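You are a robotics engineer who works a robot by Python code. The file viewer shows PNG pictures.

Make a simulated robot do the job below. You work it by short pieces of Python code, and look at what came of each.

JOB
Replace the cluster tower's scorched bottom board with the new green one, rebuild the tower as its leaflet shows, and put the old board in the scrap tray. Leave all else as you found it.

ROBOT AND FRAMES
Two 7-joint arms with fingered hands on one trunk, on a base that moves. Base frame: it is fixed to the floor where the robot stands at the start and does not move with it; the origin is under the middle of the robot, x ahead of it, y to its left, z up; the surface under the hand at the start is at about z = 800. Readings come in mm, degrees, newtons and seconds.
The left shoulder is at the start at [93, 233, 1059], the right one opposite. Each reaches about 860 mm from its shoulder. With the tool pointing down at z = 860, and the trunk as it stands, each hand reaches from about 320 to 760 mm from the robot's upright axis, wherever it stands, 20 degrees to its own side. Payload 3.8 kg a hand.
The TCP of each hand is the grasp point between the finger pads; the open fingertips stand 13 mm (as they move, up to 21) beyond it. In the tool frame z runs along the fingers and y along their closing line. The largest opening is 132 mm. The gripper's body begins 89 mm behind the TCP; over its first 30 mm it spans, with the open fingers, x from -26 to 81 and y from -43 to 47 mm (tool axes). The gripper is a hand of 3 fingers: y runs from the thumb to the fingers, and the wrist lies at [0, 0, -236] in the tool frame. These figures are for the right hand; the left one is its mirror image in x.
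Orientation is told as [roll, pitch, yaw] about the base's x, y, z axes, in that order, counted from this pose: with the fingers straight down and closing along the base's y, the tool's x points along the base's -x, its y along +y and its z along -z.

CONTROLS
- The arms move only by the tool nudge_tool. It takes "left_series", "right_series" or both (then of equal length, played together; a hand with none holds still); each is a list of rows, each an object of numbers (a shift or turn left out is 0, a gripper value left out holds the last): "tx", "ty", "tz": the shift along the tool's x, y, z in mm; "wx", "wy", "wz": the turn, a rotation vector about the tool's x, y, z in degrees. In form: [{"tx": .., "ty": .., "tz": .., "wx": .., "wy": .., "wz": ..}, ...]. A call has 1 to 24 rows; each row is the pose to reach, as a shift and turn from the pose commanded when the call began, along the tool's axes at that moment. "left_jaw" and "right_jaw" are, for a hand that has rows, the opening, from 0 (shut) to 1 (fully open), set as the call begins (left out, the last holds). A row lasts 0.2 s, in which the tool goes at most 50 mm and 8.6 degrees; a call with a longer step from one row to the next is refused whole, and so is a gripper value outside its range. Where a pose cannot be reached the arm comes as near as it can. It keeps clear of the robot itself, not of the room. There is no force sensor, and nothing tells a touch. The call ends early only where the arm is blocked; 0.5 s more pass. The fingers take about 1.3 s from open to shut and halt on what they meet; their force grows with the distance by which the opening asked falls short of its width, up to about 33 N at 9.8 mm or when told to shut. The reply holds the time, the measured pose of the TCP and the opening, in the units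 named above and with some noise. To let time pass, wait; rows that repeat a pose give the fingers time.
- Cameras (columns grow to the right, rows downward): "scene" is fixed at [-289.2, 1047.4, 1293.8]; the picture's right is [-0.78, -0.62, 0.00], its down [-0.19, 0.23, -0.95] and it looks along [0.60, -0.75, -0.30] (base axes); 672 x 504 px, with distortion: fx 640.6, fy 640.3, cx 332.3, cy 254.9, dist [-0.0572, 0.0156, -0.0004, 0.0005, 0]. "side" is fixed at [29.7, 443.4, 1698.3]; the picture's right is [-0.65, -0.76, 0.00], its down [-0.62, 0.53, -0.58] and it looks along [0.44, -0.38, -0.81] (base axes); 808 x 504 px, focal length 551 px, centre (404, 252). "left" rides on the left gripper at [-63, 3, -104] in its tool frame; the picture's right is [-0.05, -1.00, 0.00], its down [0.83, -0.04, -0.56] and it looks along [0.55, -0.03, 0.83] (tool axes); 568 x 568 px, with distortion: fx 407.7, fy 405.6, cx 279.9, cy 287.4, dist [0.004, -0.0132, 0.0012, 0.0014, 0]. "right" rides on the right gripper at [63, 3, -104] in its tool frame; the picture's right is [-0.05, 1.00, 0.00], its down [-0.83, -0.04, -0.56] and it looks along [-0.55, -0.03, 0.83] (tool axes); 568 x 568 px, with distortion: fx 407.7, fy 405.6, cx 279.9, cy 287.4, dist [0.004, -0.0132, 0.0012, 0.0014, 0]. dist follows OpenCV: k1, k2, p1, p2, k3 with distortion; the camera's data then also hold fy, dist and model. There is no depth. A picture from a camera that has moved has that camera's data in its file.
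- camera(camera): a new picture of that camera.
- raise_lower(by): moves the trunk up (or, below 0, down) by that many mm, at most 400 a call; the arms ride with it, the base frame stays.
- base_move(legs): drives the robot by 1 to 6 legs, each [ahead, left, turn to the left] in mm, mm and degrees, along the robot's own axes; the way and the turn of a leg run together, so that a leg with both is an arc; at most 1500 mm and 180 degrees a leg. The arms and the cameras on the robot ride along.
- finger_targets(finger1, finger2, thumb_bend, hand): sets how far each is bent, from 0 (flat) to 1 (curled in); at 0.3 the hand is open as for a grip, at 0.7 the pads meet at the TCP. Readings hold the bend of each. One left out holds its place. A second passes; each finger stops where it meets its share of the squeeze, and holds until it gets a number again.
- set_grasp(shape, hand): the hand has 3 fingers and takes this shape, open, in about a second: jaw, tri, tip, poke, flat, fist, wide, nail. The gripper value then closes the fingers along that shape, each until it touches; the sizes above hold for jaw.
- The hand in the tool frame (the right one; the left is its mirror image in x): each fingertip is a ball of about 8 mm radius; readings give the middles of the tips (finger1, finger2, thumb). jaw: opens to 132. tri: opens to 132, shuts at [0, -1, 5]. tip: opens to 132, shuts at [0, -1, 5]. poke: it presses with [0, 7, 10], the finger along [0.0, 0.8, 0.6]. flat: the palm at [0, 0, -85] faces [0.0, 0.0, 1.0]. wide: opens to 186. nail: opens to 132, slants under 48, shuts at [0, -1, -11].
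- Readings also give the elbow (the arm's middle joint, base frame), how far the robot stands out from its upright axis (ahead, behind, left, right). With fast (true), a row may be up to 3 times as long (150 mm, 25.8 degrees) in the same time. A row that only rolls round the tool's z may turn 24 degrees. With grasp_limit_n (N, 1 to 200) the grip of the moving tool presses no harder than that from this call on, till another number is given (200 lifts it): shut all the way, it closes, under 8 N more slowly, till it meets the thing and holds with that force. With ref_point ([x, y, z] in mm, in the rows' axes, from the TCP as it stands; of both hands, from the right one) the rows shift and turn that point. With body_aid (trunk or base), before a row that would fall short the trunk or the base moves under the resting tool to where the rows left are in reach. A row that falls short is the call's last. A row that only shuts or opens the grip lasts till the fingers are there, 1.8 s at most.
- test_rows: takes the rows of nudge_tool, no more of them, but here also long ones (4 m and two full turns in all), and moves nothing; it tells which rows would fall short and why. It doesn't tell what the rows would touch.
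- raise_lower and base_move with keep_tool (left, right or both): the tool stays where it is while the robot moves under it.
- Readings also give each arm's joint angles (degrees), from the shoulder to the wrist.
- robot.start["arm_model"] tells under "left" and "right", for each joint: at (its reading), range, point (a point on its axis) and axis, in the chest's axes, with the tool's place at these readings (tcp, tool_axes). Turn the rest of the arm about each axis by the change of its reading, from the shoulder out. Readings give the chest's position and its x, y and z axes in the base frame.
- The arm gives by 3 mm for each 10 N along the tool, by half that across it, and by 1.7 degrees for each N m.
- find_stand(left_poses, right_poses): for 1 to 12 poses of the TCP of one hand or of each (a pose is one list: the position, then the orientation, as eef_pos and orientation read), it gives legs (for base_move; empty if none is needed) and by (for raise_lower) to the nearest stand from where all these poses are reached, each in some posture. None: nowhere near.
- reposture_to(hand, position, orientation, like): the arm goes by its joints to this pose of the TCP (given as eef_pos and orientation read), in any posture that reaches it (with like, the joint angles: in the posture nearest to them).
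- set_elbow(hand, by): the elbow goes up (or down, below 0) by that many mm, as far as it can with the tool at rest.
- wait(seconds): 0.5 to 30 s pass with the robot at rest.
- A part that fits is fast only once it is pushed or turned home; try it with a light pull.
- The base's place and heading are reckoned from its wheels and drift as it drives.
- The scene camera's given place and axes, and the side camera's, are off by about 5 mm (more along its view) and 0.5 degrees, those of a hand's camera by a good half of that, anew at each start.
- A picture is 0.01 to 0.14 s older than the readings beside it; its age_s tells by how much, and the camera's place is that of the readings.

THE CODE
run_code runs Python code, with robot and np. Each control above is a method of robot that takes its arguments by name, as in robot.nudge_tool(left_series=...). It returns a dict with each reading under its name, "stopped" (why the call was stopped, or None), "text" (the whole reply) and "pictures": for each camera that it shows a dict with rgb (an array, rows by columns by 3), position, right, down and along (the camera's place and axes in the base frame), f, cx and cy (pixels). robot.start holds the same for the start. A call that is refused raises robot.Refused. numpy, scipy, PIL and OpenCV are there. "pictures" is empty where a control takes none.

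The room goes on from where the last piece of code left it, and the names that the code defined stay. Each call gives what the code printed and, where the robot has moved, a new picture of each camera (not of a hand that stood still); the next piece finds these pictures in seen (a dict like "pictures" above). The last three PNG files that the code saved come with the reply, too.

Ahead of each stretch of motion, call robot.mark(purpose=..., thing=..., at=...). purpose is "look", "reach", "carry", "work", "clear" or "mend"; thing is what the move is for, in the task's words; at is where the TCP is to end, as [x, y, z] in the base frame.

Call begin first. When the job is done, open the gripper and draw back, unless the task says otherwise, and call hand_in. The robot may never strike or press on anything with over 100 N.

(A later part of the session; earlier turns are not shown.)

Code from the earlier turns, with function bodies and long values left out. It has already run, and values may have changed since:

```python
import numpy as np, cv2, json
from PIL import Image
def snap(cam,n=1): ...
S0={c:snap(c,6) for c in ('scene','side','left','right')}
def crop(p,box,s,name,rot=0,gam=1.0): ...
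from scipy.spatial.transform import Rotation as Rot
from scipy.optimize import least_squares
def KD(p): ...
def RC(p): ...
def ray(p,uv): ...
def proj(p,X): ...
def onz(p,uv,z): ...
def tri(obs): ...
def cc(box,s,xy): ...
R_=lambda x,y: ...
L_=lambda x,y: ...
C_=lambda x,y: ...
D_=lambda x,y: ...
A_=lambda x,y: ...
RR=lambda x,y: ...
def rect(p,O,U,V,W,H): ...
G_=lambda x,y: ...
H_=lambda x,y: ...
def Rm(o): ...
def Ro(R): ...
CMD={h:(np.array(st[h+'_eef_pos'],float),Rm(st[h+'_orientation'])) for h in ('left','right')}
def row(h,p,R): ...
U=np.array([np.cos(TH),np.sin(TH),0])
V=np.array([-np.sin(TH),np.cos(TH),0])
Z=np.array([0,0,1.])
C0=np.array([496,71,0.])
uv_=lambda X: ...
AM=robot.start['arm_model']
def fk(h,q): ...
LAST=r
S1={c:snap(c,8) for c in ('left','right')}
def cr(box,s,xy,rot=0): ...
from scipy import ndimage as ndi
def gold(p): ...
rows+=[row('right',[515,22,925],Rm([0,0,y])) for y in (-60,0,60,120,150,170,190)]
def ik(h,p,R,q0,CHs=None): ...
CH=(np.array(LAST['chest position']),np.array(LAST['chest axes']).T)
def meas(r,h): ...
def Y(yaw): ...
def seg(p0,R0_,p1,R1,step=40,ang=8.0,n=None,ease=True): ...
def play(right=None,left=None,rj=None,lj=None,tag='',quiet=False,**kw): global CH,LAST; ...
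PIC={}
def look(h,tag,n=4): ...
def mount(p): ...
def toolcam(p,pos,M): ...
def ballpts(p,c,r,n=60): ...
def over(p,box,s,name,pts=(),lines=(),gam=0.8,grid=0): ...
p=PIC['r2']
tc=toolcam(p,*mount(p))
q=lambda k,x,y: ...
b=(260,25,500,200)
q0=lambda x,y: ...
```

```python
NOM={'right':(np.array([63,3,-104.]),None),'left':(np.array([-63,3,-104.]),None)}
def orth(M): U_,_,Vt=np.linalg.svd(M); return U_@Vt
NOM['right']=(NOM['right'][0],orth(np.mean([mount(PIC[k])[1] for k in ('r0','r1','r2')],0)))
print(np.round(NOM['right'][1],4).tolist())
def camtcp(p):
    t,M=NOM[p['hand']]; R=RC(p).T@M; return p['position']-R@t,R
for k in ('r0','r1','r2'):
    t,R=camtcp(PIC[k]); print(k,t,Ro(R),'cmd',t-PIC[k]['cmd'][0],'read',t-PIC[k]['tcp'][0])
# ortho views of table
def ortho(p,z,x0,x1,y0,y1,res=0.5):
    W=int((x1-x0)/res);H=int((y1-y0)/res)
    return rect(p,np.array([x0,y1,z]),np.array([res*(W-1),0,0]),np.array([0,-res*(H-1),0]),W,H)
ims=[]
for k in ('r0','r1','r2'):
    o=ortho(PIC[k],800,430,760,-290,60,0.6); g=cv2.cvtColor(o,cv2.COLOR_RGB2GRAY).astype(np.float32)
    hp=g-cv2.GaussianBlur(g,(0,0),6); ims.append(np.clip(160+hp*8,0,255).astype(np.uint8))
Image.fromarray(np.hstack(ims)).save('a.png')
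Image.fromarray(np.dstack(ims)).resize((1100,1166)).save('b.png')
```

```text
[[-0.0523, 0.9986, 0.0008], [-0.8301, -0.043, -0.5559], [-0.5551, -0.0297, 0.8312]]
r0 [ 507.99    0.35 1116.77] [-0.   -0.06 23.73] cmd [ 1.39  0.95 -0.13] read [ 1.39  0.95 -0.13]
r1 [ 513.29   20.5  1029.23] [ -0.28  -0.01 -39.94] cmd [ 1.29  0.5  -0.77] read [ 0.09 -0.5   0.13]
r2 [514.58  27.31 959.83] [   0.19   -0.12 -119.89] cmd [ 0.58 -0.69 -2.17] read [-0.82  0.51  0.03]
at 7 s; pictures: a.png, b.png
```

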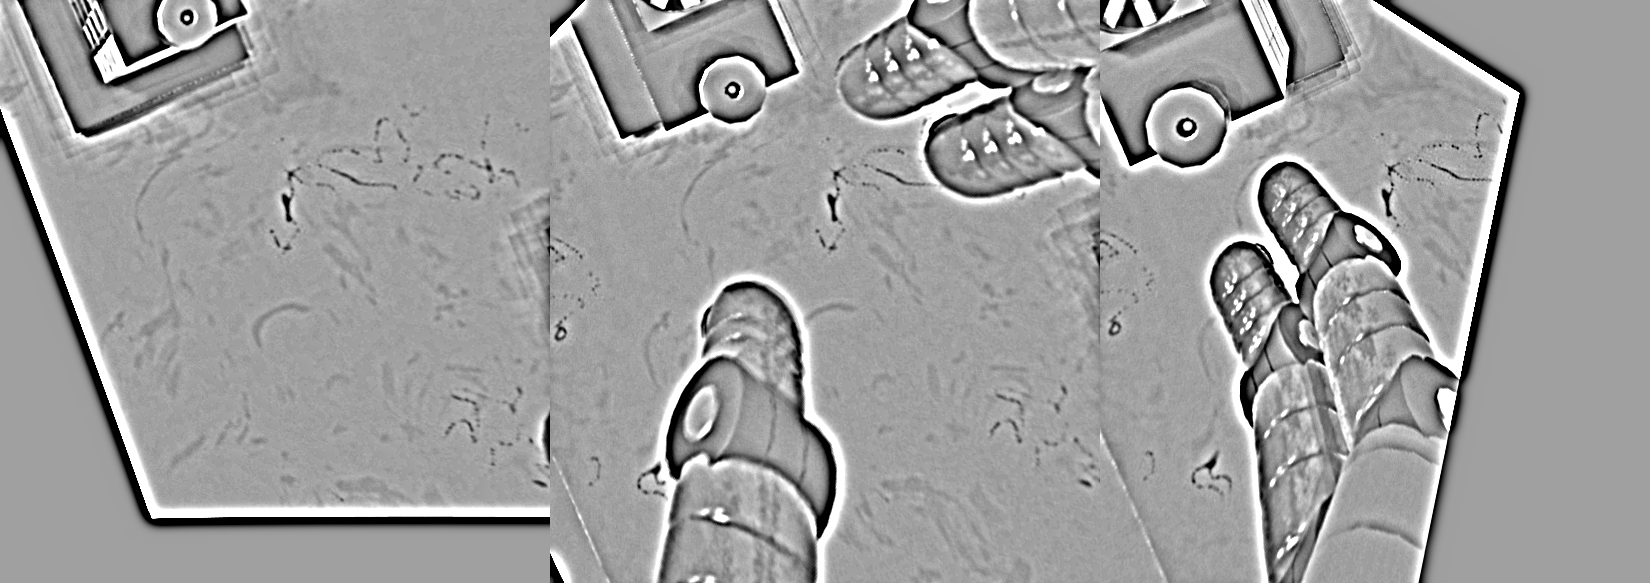

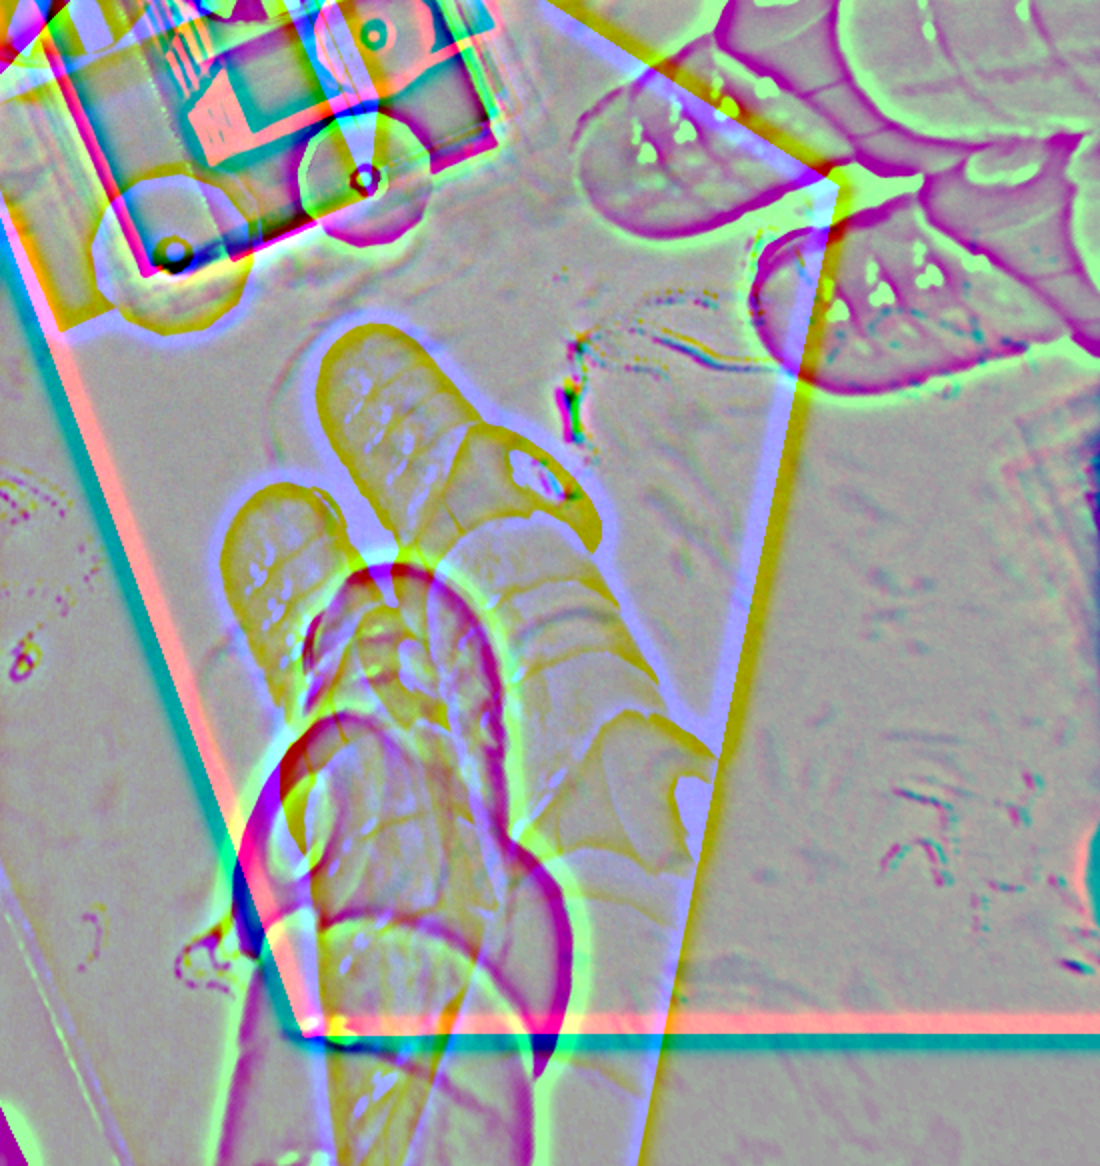

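```python
def tablemask(p):
    hsv=cv2.cvtColor(p['rgb'],cv2.COLOR_RGB2HSV); g=cv2.GaussianBlur(cv2.cvtColor(p['rgb'],cv2.COLOR_RGB2GRAY),(0,0),1.5).astype(np.float32)
    s=cv2.GaussianBlur(hsv[...,1],(0,0),1.5)
    gr=np.hypot(cv2.Sobel(g,cv2.CV_32F,1,0),cv2.Sobel(g,cv2.CV_32F,0,1))/8
    m=(s<75)&(g>80)&(gr<9)
    m=ndi.binary_erosion(m,iterations=5,border_value=0)
    return m
GX0,GX1,GY0,GY1,GR=200,900,-450,500,0.6
def orthohp(p,z=800):
    W=int((GX1-GX0)/GR);H=int((GY1-GY0)/GR)
    x,y=np.meshgrid(GX0+GR*np.arange(W),GY0+GR*np.arange(H))
    X=np.stack([x,y,np.full_like(x,z)],-1); Yc=(X-p['position'])@RC(p).T
    zz=np.maximum(Yc[...,2],1); a=Yc[...,0]/zz;b=Yc[...,1]/zz; r2=np.minimum(a*a+b*b,2); K,D=KD(p)
    f=1+D[0]*r2+D[1]*r2*r2
    u=(a*f+2*D[2]*a*b+D[3]*(r2+2*a*a))*K[0,0]+K[0,2]; v=(b*f+D[2]*(r2+2*b*b)+2*D[3]*a*b)*K[1,1]+K[1,2]
    u=u.astype(np.float32);v=v.astype(np.float32)
    g=np.log(cv2.remap(p['rgb'].astype(np.float32).mean(2),u,v,cv2.INTER_CUBIC).clip(5,None))
    m=cv2.remap(tablemask(p).astype(np.uint8),u,v,cv2.INTER_NEAREST)>0
    w=(X-C0)@U; w2=(X-C0)@V
    m&=(Yc[...,2]>50)&(w>-170)&(w<275)&(w2>-510)&(w2<500)
    mf=m.astype(np.float32); lo=cv2.GaussianBlur(g*mf,(0,0),4)/np.maximum(cv2.GaussianBlur(mf,(0,0),4),1e-3)
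    return cv2.GaussianBlur((g-lo)*mf,(0,0),1.0),m
def match(pa,pb,oa=None,ob=None,hw=18,sr=10,stp=24,thr=0.75,z=800):
    (A,ma),(B,mb)=oa or orthohp(pa,z),ob or orthohp(pb,z)
    k=np.ones((2*hw+1,2*hw+1),np.uint8); ok=(cv2.erode((ma&mb).astype(np.uint8),k)>0)
    out=[]
    for i in range(hw+sr,A.shape[0]-hw-sr,stp):
        for j in range(hw+sr,A.shape[1]-hw-sr,stp):
            if not ok[i,j]: continue
            T=A[i-hw:i+hw+1,j-hw:j+hw+1]
            if T.std()<0.002: continue
            gy,gx=np.gradient(T); ev=np.linalg.eigvalsh([[np.sum(gx*gx),np.sum(gx*gy)],[np.sum(gx*gy),np.sum(gy*gy)]])
            if ev[0]<0.2*ev[1]: continue
            c=cv2.matchTemplate(B[i-hw-sr:i+hw+sr+1,j-hw-sr:j+hw+sr+1],T,cv2.TM_CCOEFF_NORMED)
            a,b=np.unravel_index(c.argmax(),c.shape)
            if c[a,b]<thr or not(0<a<2*sr and 0<b<2*sr): continue
            da=(c[a-1,b]-c[a+1,b])/2/(c[a-1,b]-2*c[a,b]+c[a+1,b]); db=(c[a,b-1]-c[a,b+1])/2/(c[a,b-1]-2*c[a,b]+c[a,b+1])
            out.append((GX0+GR*j,GY0+GR*i,GX0+GR*(j+b-sr+db),GY0+GR*(i+a-sr+da)))
    if not out: return np.zeros((0,2)),np.zeros((0,2))
    o=np.array(out); zc=np.full(len(o),z)
    return proj(pa,np.c_[o[:,:2],zc]),proj(pb,np.c_[o[:,2:],zc])
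OH={k:orthohp(PIC[k]) for k in ('r0','r1','r2')}
MT={}
for a,b in (('r0','r1'),('r0','r2'),('r1','r2')):
    MT[a,b]=match(PIC[a],PIC[b],OH[a],OH[b]); print(a,b,len(MT[a,b][0]))
PTS={'nutR':{'r0':q0(926,256)[1],'r1':q('r1',584,305)[1],'r2':cc((120,120),4,(618,384))},
 'lidNR':{'r0':q0(990,491)[1],'r1':q('r1',470,274)[1],'r2':cc((120,120),4,(537,575))},
 'lidFR':{'r0':q0(980,88)[1],'r1':q('r1',666,358)[1],'r2':cc((120,120),4,(863,121))},
 'hub':{'r0':q0(558,281)[1],'r1':q('r1',681,82)[1],'r2':q('r2',284,264)[1]}}
MNT={'right':np.zeros(6),'left':np.zeros(6)}
def mnt(h,m=None):
    m=MNT[h] if m is None else m
    return NOM[h][0]+m[:3], NOM[h][1]@Rot.from_rotvec(m[3:],degrees=True).as_matrix().T
def cam(p,m=None,d=None):
    t,R=camtcp(p)
    if d is not None: t=t+d[:3]; R=Rot.from_rotvec(d[3:],degrees=True).as_matrix()@R
    a,M=mnt(p['hand'],m); qq=toolcam(p,t+R@a,M@R.T); qq['T']=(t,R); return qq
def tcam(p,m=None): return toolcam(p,*mnt(p['hand'],m))
TIPOBS=[('r2',0,cc((120,120),4,(1043,398))),('r2',1,cc((120,120),4,(1021,667))),('r2',2,cc((120,120),4,(232,571)))]
def BA(keys,MT,PTS,sp=0.5,sa=0.08,tipw=0.0,hands=('right',)):
    nh=len(hands)
    def unpack(x):
        m={h:x[6*i:6*i+6] for i,h in enumerate(hands)}; zt=800+x[6*nh]; d=x[6*nh+1:].reshape(-1,6)
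        return m,zt,d,{k:cam(PIC[k],m[PIC[k]['hand']],d[i]) for i,k in enumerate(keys)}
    def f(x):
        m,zt,d,c=unpack(x); e=[]
        for (a,b),(ua,ub) in MT.items():
            if len(ua) and a in c and b in c: e.append(((proj(c[b],onz(c[a],ua,zt))-ub)/0.4).ravel())
        for n,o in PTS.items():
            ob=[(c[k],u) for k,u in o.items() if k in c]
            if len(ob)<2: continue
            X=tri(ob)[0]; e+= [(proj(pp,X)-u)/0.4 for pp,u in ob]
        for k,i,u in TIPOBS:
            if k in c: e.append(tipw*(proj(tcam(PIC[k],m[PIC[k]['hand']]),PIC[k]['tips'][i])-u)/2.0)
        e.append((d/np.array([sp]*3+[sa]*3)).ravel())
        for h in hands: e.append(m[h]/np.array([2.5]*3+[.3]*3))
        return np.concatenate(e)
    s=least_squares(f,np.zeros(6*nh+1+6*len(keys)),loss='soft_l1',f_scale=1.5)
    m,zt,d,c=unpack(s.x); cov=np.sqrt(np.diag(np.linalg.inv(s.jac.T@s.jac)))
    print('mount',m,'sd',cov[:6*nh+1],'zt',zt,'medres',np.median(abs(s.fun))); print('dpose\n',d)
    return m,zt,d,c
for tw in (0,1):
    m,zt,d,c=BA(['r0','r1','r2'],MT,PTS,tipw=tw)
    for n,o in PTS.items(): print(n,tri([(c[k],u) for k,u in o.items()]))
```

```text
r0 r1 104
r0 r2 26
r1 r2 47
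Traceback (most recent call last):
  File "code13", line 47, in <module>
    PTS={'nutR':{'r0':q0(926,256)[1],'r1':q('r1',584,305)[1],'r2':cc((120,120),4,(618,384))},
                      ~~^^^^^^^^^
  File "code11", line 26, in <lambda>
    b=(260,25,500,200); q0=lambda x,y:(PIC['r0'],cr(b,5,(x,y),180))
                                                 ~~^^^^^^^^^^^^^^^
  File "code9", line 3, in cr
    if rot==180: return np.array([box[2]-(xy[0]+.5)/s-.5,box[3]-(xy[1]+.5)/s-.5])
                                  ~~~^^^
IndexError: string index out of range
at 7 s; pictures: none, as the robot has not moved
```

```python
q0=lambda x,y:cr((260,25,500,200),5,(x,y),180)
q2=lambda x,y:cc((0,0),2,(x,y))
PTS={'nutR':{'r0':q0(926,256),'r1':q2(584,305),'r2':cc((120,120),4,(618,384))},
 'lidNR':{'r0':q0(990,491),'r1':q2(470,274),'r2':cc((120,120),4,(537,575))},
 'lidFR':{'r0':q0(980,88),'r1':q2(666,358),'r2':cc((120,120),4,(863,121))},
 'hub':{'r0':q0(558,281),'r1':q2(681,82),'r2':q2(284,264)},
 'fanFR':{'r0':q0(708,130),'r1':q2(715,211),'r2':q2(449,229)},
 'fanNR':{'r0':q0(697,420),'r1':q2(562,137),'r2':q2(341,425)},
 'baseNR':{'r0':q0(1131,738),'r1':q2(412,231)},
 'baseFR':{'r0':q0(1100,127),'r2':q2(743,164)}}
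MNT={'right':np.zeros(6),'left':np.zeros(6)}
def mnt(h,m=None):
    m=MNT[h] if m is None else m
    return NOM[h][0]+m[:3], NOM[h][1]@Rot.from_rotvec(m[3:],degrees=True).as_matrix().T
def cam(p,m=None,d=None):
    t,R=camtcp(p)
    if d is not None: t=t+d[:3]; R=Rot.from_rotvec(d[3:],degrees=True).as_matrix()@R
    a,M=mnt(p['hand'],m); qq=toolcam(p,t+R@a,M@R.T); qq['T']=(t,R); return qq
def tcam(p,m=None): return toolcam(p,*mnt(p['hand'],m))
TIPOBS=[('r2',0,cc((120,120),4,(1043,398))),('r2',1,cc((120,120),4,(1021,667))),('r2',2,cc((120,120),4,(232,571)))]
def BA(keys,MT,PTS,sp=0.5,sa=0.08,tipw=0.0,hands=('right',),verbose=True):
    nh=len(hands)
    def unpack(x):
        m=dict(MNT); m.update({h:x[6*i:6*i+6] for i,h in enumerate(hands)}); zt=800+x[6*nh]; d=x[6*nh+1:].reshape(-1,6)
        return m,zt,d,{k:cam(PIC[k],m[PIC[k]['hand']],d[i]) for i,k in enumerate(keys)}
    def f(x):
        m,zt,d,c=unpack(x); e=[]
        for (a,b),(ua,ub) in MT.items():
            if len(ua) and a in c and b in c: e.append(((proj(c[b],onz(c[a],ua,zt))-ub)/0.4).ravel())
        for n,o in PTS.items():
            ob=[(c[k],u) for k,u in o.items() if k in c]
            if len(ob)<2: continue
            X=tri(ob)[0]; e+= [(proj(pp,X)-u)/0.4 for pp,u in ob]
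        for k,i,u in TIPOBS:
            if k in c: e.append(tipw*(proj(tcam(PIC[k],m[PIC[k]['hand']]),PIC[k]['tips'][i])-u)/2.0)
        e.append((d/np.array([sp]*3+[sa]*3)).ravel())
        for h in hands: e.append(m[h]/np.array([2.5]*3+[.3]*3))
        return np.concatenate(e)
    s=least_squares(f,np.zeros(6*nh+1+6*len(keys)),loss='soft_l1',f_scale=1.5)
    m,zt,d,c=unpack(s.x); cov=np.sqrt(np.diag(np.linalg.inv(s.jac.T@s.jac)))
    print('mount',m,'sd',cov[:6*nh+1],'zt',zt,'medres',np.median(abs(s.fun)))
    if verbose:
        for k,dd in zip(keys,d): print('  ',k,dd,'true-cmd',c[k]['T'][0]-PIC[k]['cmd'][0],Rot.from_matrix(c[k]['T'][1]@PIC[k]['cmd'][1].T).as_rotvec(degrees=True))
    return m,zt,d,c
for tw in (0,1):
    m,zt,d,c=BA(['r0','r1','r2'],MT,PTS,tipw=tw)
    for n,o in PTS.items(): print(n,tri([(c[k],u) for k,u in o.items()]))
```

```text
mount {'right': array([-1.14,  0.94, -0.02, -0.11, -0.03, -0.  ]), 'left': array([0., 0., 0., 0., 0., 0.])} sd [0.57 0.54 2.5  0.06 0.07 0.3  3.  ] zt 800.9421195966809 medres 0.19438852768377757
   r0 [-0.02 -0.29 -0.11 -0.09  0.03 -0.03] true-cmd [ 1.37  0.66 -0.24] [-0.1   0.07  0.  ]
   r1 [ 0.28  0.41  0.22  0.07 -0.11  0.04] true-cmd [ 1.58  0.91 -0.55] [-0.16  0.07  0.1 ]
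   r2 [-0.26 -0.09 -0.1  -0.01  0.06 -0.01] true-cmd [ 0.32 -0.78 -2.28] [-0.21 -0.04  0.1 ]
nutR (array([514.19,  29.11, 926.57]), [array([-0. ,  0.2]), array([-0.2, -0.2]), array([ 0.1, -0. ])])
lidNR (array([490.99,  10.23, 912.39]), [array([-0.3,  0.4]), array([-0.3, -0.2]), array([-0.4, -0.1])])
lidFR (array([543.53,  33.72, 913.02]), [array([-0., -0.]), array([0. , 0.1]), array([-0.2, -0.1])])
hub (array([493.24,  76.84, 923.52]), [array([-0.2,  0.1]), array([ 0. , -0.1]), array([-0.3, -0.1])])
fanFR (array([519.63,  66.4 , 925.05]), [array([ 0. , -0.4]), array([0.6, 0.3]), array([-0. ,  0.2])])
fanNR (array([483.12,  50.14, 925.06]), [array([0.7, 0. ]), array([-0.6,  0.2]), array([ 1. , -0.1])])
baseNR (array([475.79, -17.69, 815.38]), [array([-0.1,  0.2]), array([-0.1, -0.2])])
baseFR (array([574.71,  25.58, 814.05]), [array([ 0., -0.]), array([0.1, 0. ])])
mount {'right': array([-0.84,  0.53, -0.26, -0.11, -0.03, -0.13]), 'left': array([0., 0., 0., 0., 0., 0.])} sd [0.49 0.48 0.97 0.06 0.07 0.3  1.58] zt 800.5814122149137 medres 0.20772939117570388
   r0 [-0.1  -0.09  0.01 -0.07  0.03 -0.03] true-cmd [ 1.28  0.86 -0.12] [-0.08  0.06  0.  ]
   r1 [ 0.42  0.49  0.22  0.08 -0.11  0.04] true-cmd [ 1.71  0.99 -0.55] [-0.15  0.07  0.11]
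   r2 [-0.28 -0.36 -0.23 -0.01  0.06 -0.01] true-cmd [ 0.3  -1.04 -2.4 ] [-0.21 -0.03  0.09]
nutR (array([514.01,  29.12, 926.37]), [array([-0. ,  0.2]), array([-0.2, -0.2]), array([ 0.1, -0. ])])
lidNR (array([490.8 ,  10.16, 912.17]), [array([-0.3,  0.4]), array([-0.3, -0.2]), array([-0.4, -0.1])])
lidFR (array([543.39,  33.81, 912.8 ]), [array([-0.1, -0. ]), array([0. , 0.1]), array([-0.2, -0.1])])
hub (array([492.9 ,  76.91, 923.32]), [array([-0.2,  0. ]), array([ 0. , -0.1]), array([-0.3, -0.1])])
fanFR (array([519.37,  66.5 , 924.84]), [array([ 0. , -0.4]), array([0.6, 0.3]), array([-0. ,  0.2])])
fanNR (array([482.82,  50.12, 924.87]), [array([0.7, 0. ]), array([-0.6,  0.2]), array([ 1. , -0.1])])
baseNR (array([475.64, -17.83, 815.02]), [array([-0.1,  0.2]), array([-0.1, -0.2])])
baseFR (array([574.64,  25.76, 813.7 ]), [array([ 0., -0.]), array([0.1, 0. ])])
at 7 s; pictures: none, as the robot has not moved
```

```python
MNT['right']=m['right'].copy()
ERR={'right':np.array([0.5,-0.8,-2.2]),'left':np.zeros(3)}
NUT={'R':np.array([514.0,29.1,926.4])}
def nutpose(N,yaw,dz=0,off=(0,1.45),h='right'):
    R=Y(yaw); p=np.array([N[0],N[1],N[2]+1.2+dz])-R@np.array([off[0],off[1],0]); return p-ERR[h],R
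robot.mark(purpose='reach',thing='right nut',at=[514,29,927.6])
play(right=seg(*CMD['right'],*nutpose(NUT['R'],-120),n=4),rj=0.26); look('right','r3')
print(cam(PIC['r3'])['T'][0])
p=PIC['r3']; c_=cam(p); t=np.linspace(0,2*np.pi,40)
def circ(c,r,n=48): t=np.linspace(0,2*np.pi,n,endpoint=False); return np.array(c)+r*np.c_[np.cos(t),np.sin(t),0*t]
over(p,(120,120,440,340),4,'a.png',lines=[proj(c_,circ(NUT['R'],12.4))]+[proj(tcam(p),ballpts(tcam(p),x,8)) for x in p['tips']])
SIDE0=snap('side',6)
```

```text
right t 7.9 pos [512.6  29.5 928.6] ori [0.1, -0.2, -119.7] err [ 0.36 -1.13 -1.2 ] [-0.22  0.01  0.3 ] w 33.7 tips [[11.5, 25.1, 4.2], [-11.5, 25.6, 4.8], [0.3, -26.3, 4.4]] q [144.9, 63.7, -98.1, 114.8, 115.3, -78.4, 129.0]
[512.98  28.57 928.6 ]
at 8 s; pictures: scene, right, side, a.png
```

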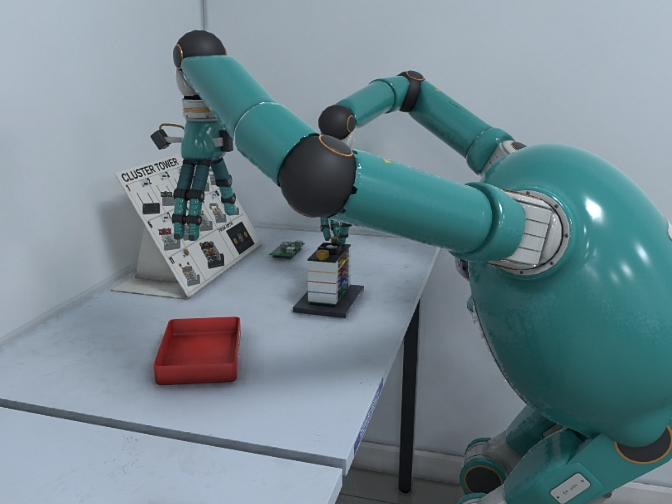

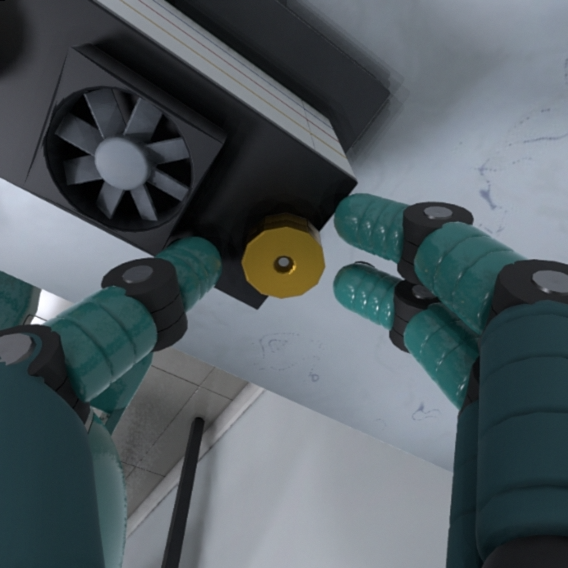

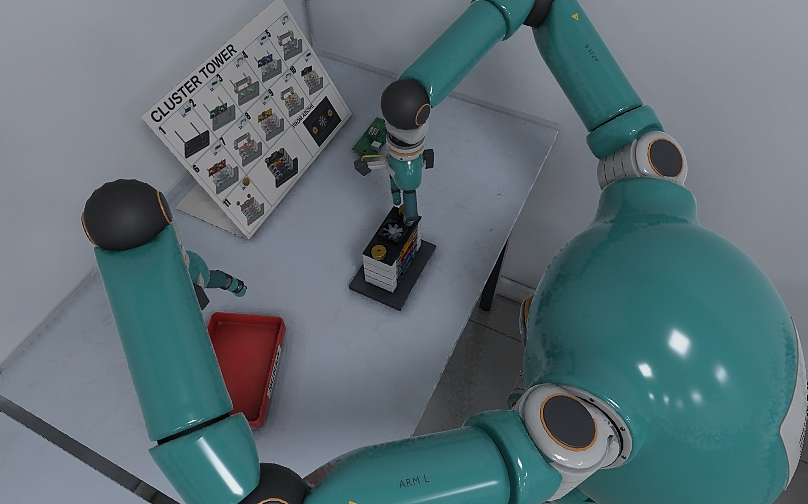

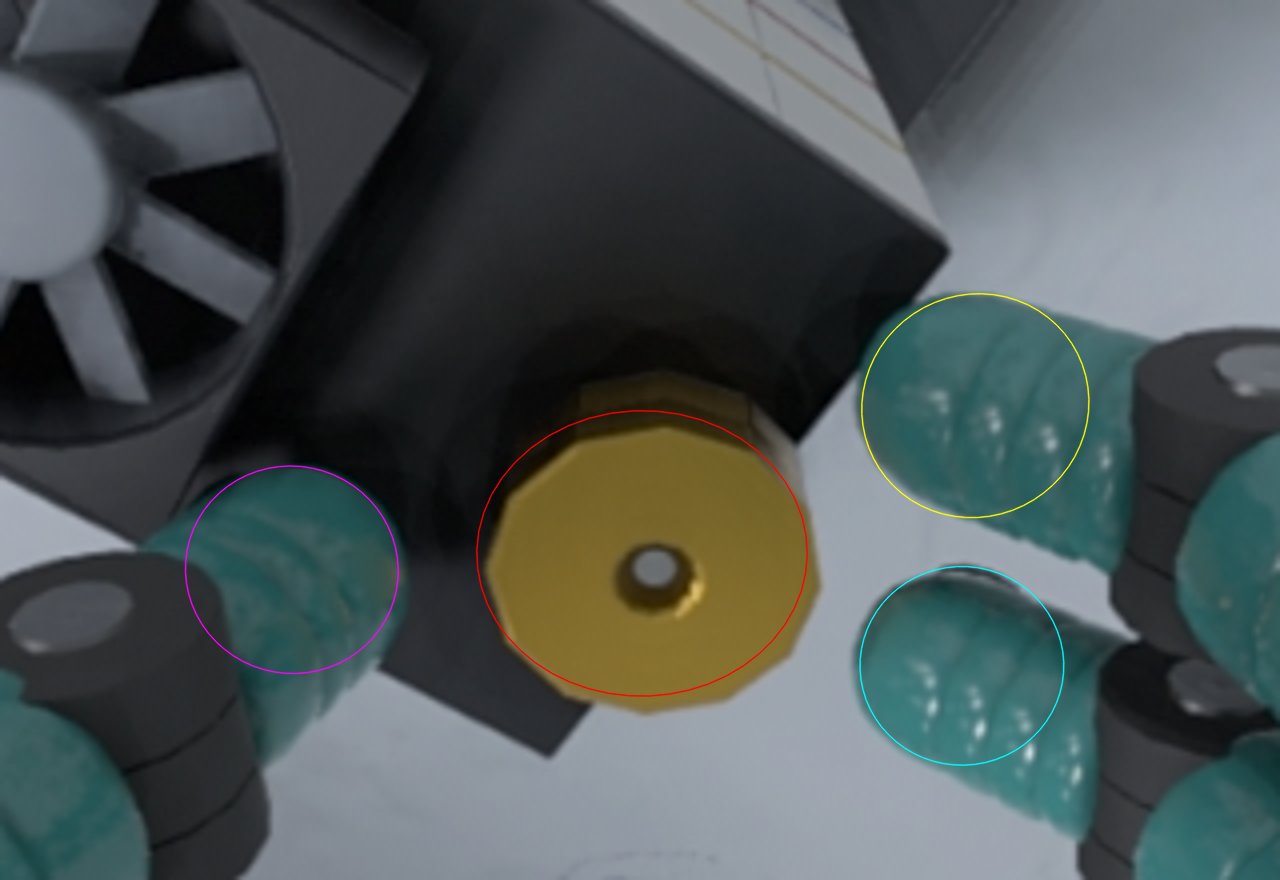

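```python
play(right=[CMD['right']],rj=0.0,grasp_limit_n=25); look('right','r4')
def nutcenter(tips):
    t=np.array(tips)[:,:2]; A=2*(t[1:]-t[0]); b=(t[1:]**2).sum(1)-(t[0]**2).sum(); c=np.linalg.solve(A,b); return c,np.linalg.norm(t[0]-c)
print(nutcenter(LAST['right_fingertips']))
def turn(h,dyaw,off,dz=0,step=20,n=None):
    p0,R_0=CMD[h]; c=p0+R_0@np.array([off[0],off[1],0]); n=n or int(np.ceil(abs(dyaw)/step)); out=[]
    for k in range(1,n+1):
        R=Rot.from_euler('z',dyaw*k/n,degrees=True).as_matrix()@R_0
        out.append((c-R@np.array([off[0],off[1],0])+Z*dz*k/n,R))
    return out
robot.mark(purpose='work',thing='right nut',at=[514,29,928.6])
play(right=turn('right',24,(0,1.45),n=3)); look('right','r5')
print(nutcenter(LAST['right_fingertips']))
s=snap('side',6)
a=over(PIC['r4'],(120,100,440,340),2.5,None);b=over(PIC['r5'],(120,100,440,340),2.5,None)
Image.fromarray(np.hstack([a,b])).save('a.png')
Image.fromarray(np.hstack([over(x,(335,185,455,315),5,None) for x in (SIDE0,s)])).save('b.png')
```

```text
right t 9.4 pos [512.9  29.6 928.7] ori [0.0, -0.2, -119.9] err [ 0.66 -1.03 -1.1 ] [-0.17  0.1   0.1 ] w 15.7 tips [[11.9, 14.4, 4.5], [-11.9, 16.0, 4.6], [0.2, -15.7, 4.4]] q [145.0, 63.7, -98.1, 114.8, 115.3, -78.4, 129.1]
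(array([-0.88,  2.05]), np.float64(17.778507563937975))
 right t 10.5 pos [512.1  28.8 928.2] ori [-0.1, 0.1, -95.8] err [ 0.04 -1.25 -1.6 ] [0.11 0.09 0.2 ] w 15.1 tips [[11.9, 14.4, 4.5], [-11.4, 15.1, 4.7], [0.5, -15.9, 3.5]] q [142.9, 64.2, -95.3, 115.1, 114.4, -79.7, 105.8]
(array([-0.14,  1.64]), np.float64(17.548654756523106))
at 10 s; pictures: scene, right, side, a.png, b.png
```

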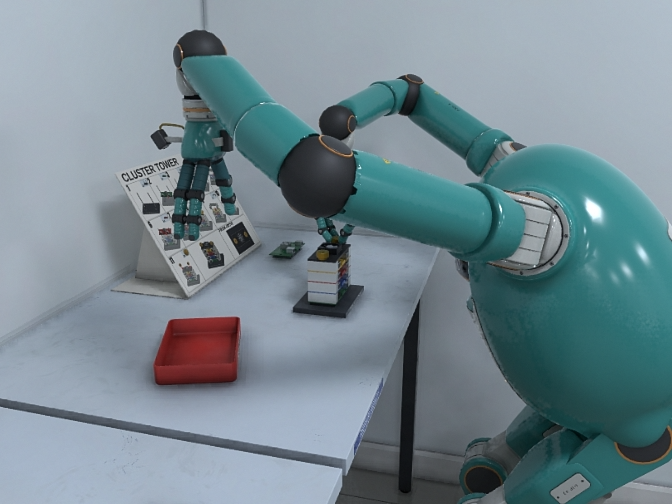

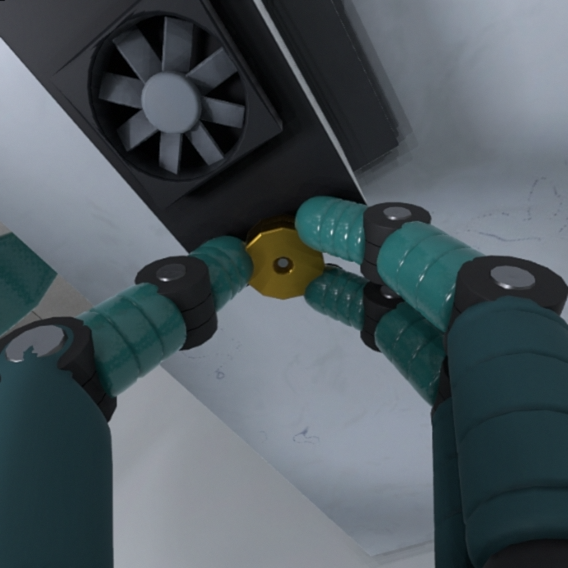

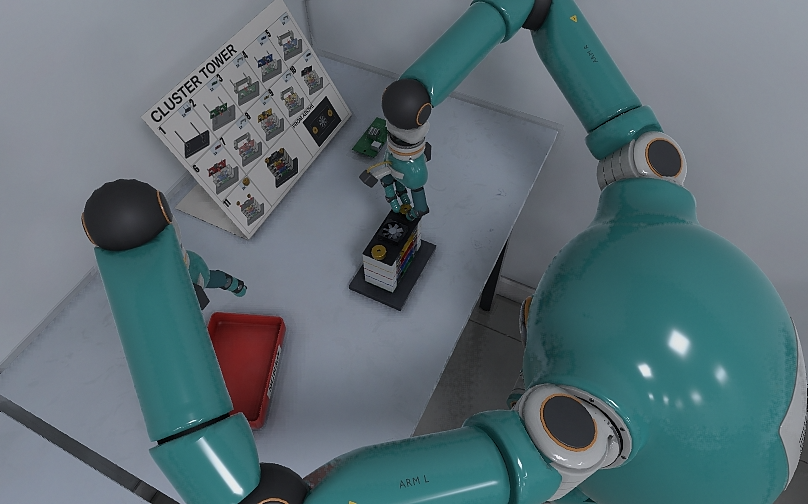

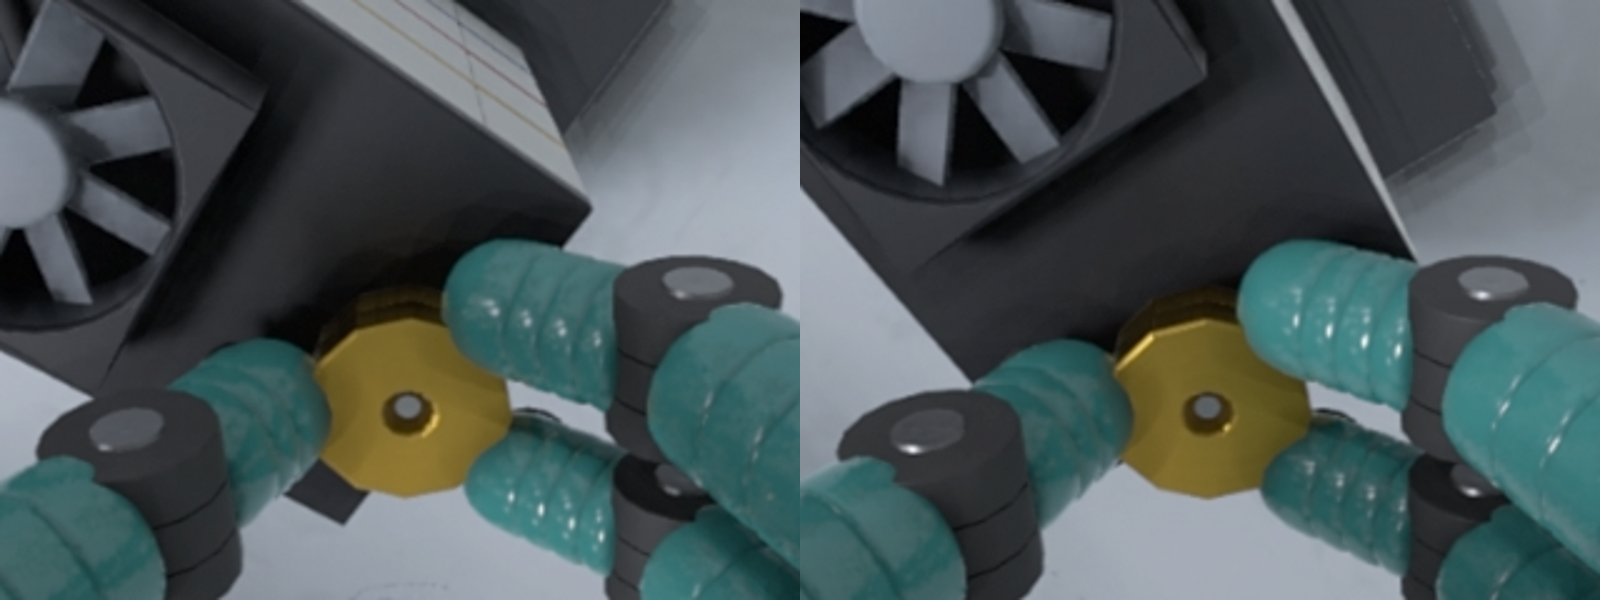

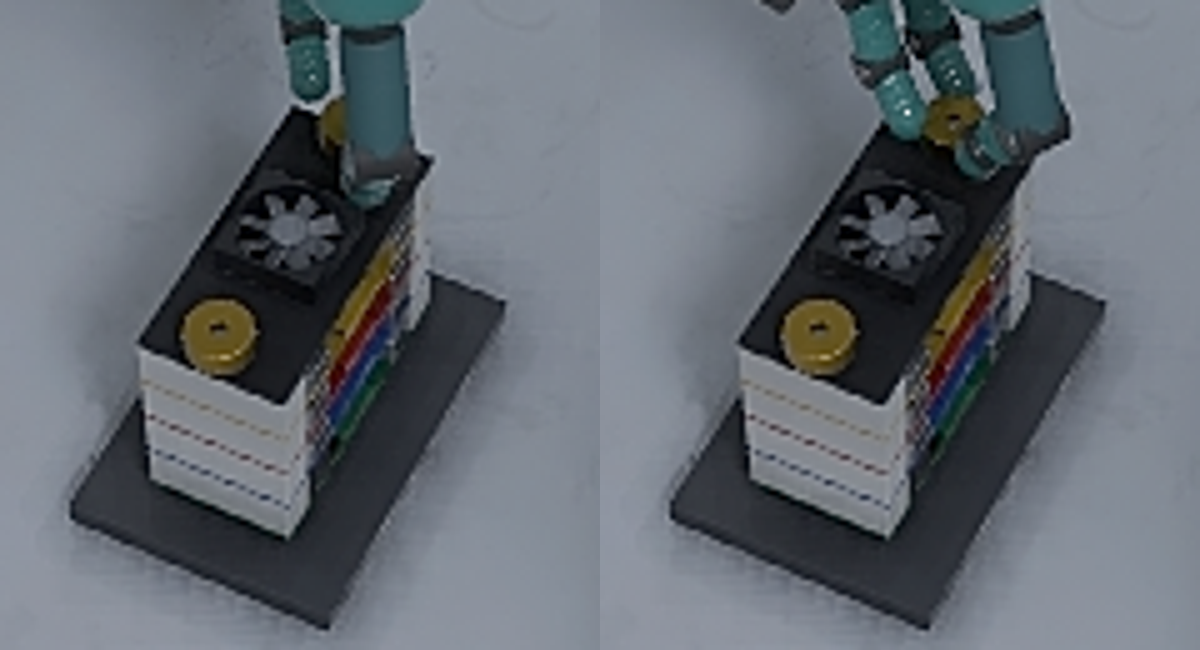

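```python
def tryplay(**k):
    try: return play(**k)
    except robot.Refused as e: print('refused',e); return None
r=tryplay(right=turn('right',120,(0,1.6),dz=0.6,step=20))
if r is None: play(right=turn('right',120,(0,1.6),dz=0.6,step=8.5))
look('right','r6'); print(nutcenter(LAST['right_fingertips']))
a=over(PIC['r5'],(220,200,350,320),6,None);b=over(PIC['r6'],(220,200,350,320),6,None)
Image.fromarray(np.hstack([a,b])).save('a.png')
s=snap('scene',6)
Image.fromarray(np.hstack([over(x,(290,210,370,320),8,None) for x in (S0['scene'],s)])).save('b.png')
```

```text
right t 12.1 pos [513.7  27.2 928.9] ori [0.0, 0.1, 24.2] err [-0.6  -1.22 -1.5 ] [-0.04  0.09  0.2 ] w 15.3 tips [[11.9, 14.4, 4.5], [-11.4, 15.1, 4.7], [0.5, -15.9, 3.5]] q [131.4, 64.2, -81.2, 114.9, 109.6, -87.9, -11.5]
(array([-0.14,  1.64]), np.float64(17.548654756523106))
at 12 s; pictures: scene, right, side, a.png, b.png
```

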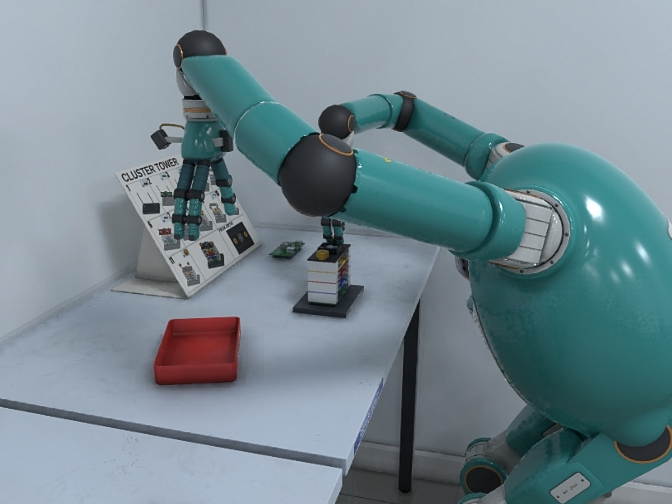

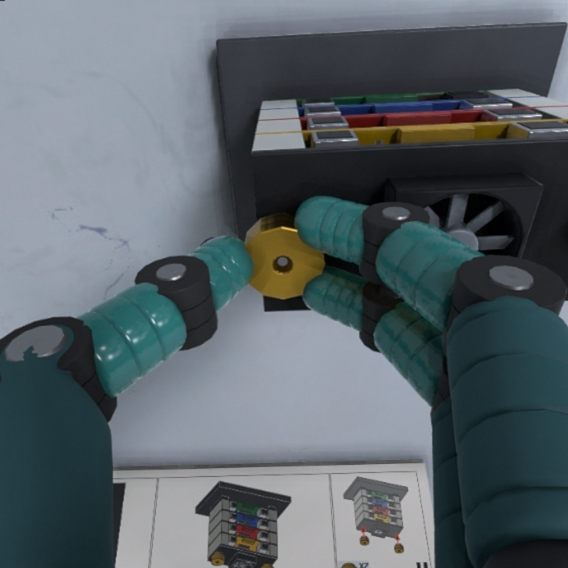

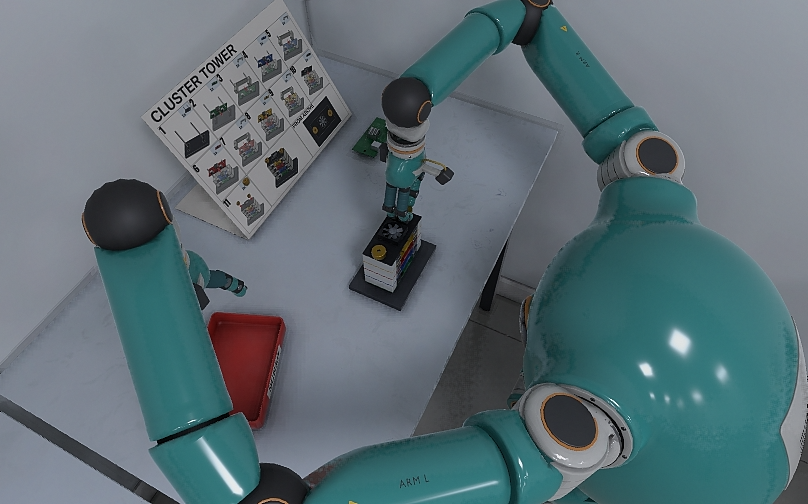

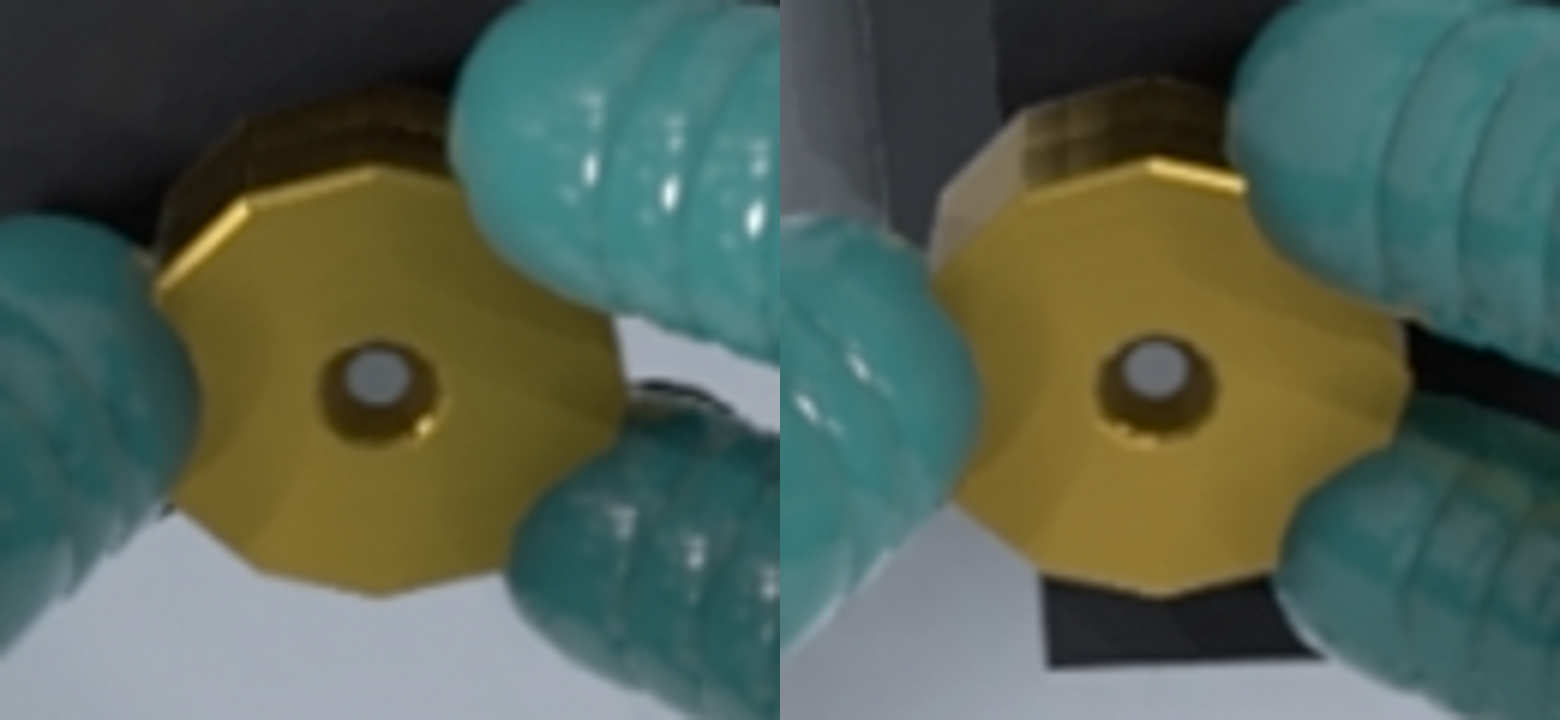

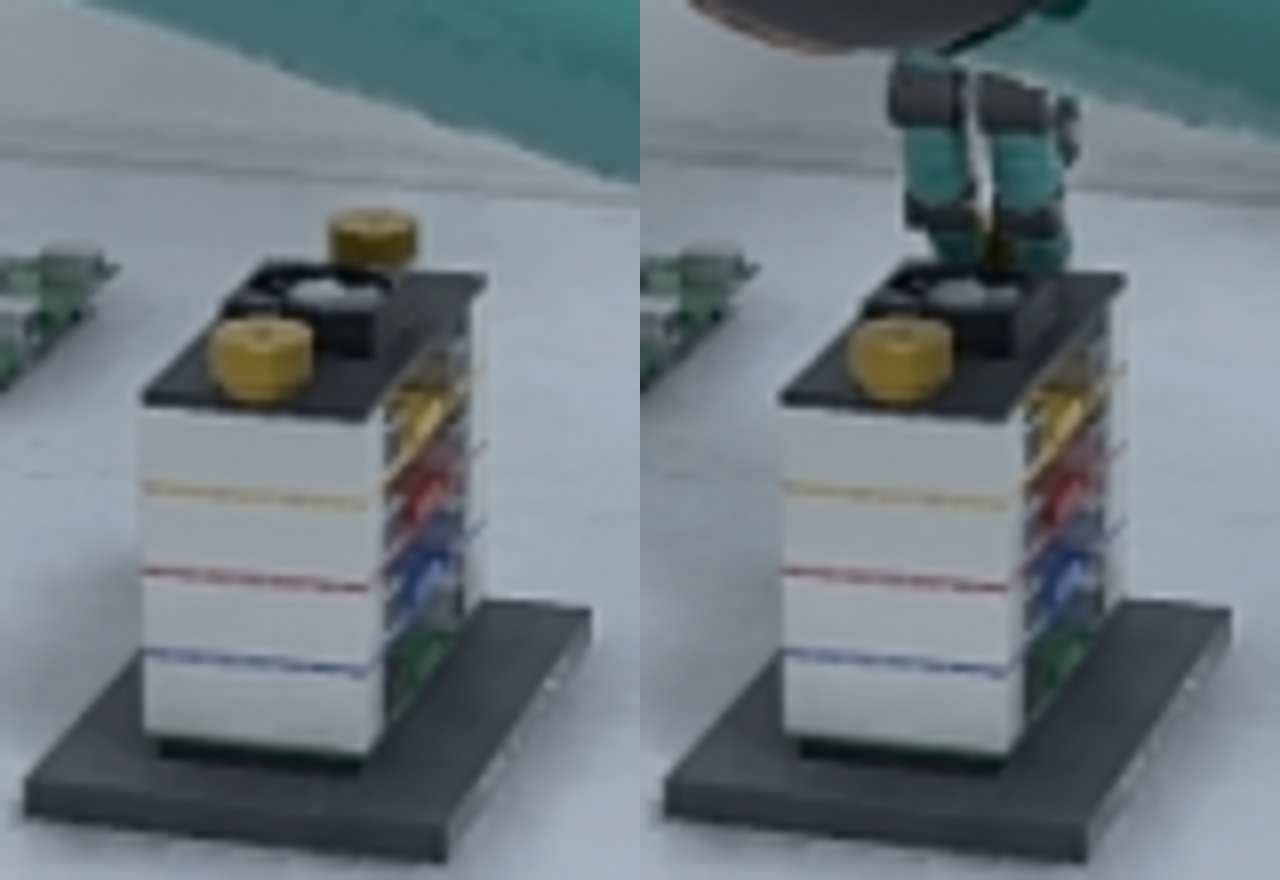

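```python
play(right=turn('right',150,(0,1.6),dz=2.5,step=20))
look('right','r7'); print(nutcenter(LAST['right_fingertips']))
a=over(PIC['r6'],(220,200,350,320),6,None);b=over(PIC['r7'],(220,200,350,320),6,None)
Image.fromarray(np.hstack([a,b])).save('a.png')
s=snap('scene',6)
Image.fromarray(np.hstack([over(x,(290,210,370,320),8,None) for x in (S0['scene'],s)])).save('b.png')
```

```text
right t 14.1 pos [513.8  30.4 929.6] ori [0.4, -0.2, 173.8] err [-0.02 -1.08 -3.3 ] [-0.38  0.24 -0.2 ] w 15.2 tips [[11.9, 14.4, 4.5], [-11.4, 15.1, 4.7], [0.6, -14.3, 3.4]] q [121.8, 61.3, -68.5, 113.9, 105.6, -96.2, -158.6]
(array([-0.12,  2.56]), np.float64(16.87181527328504))
at 14 s; pictures: scene, right, side, a.png, b.png
```

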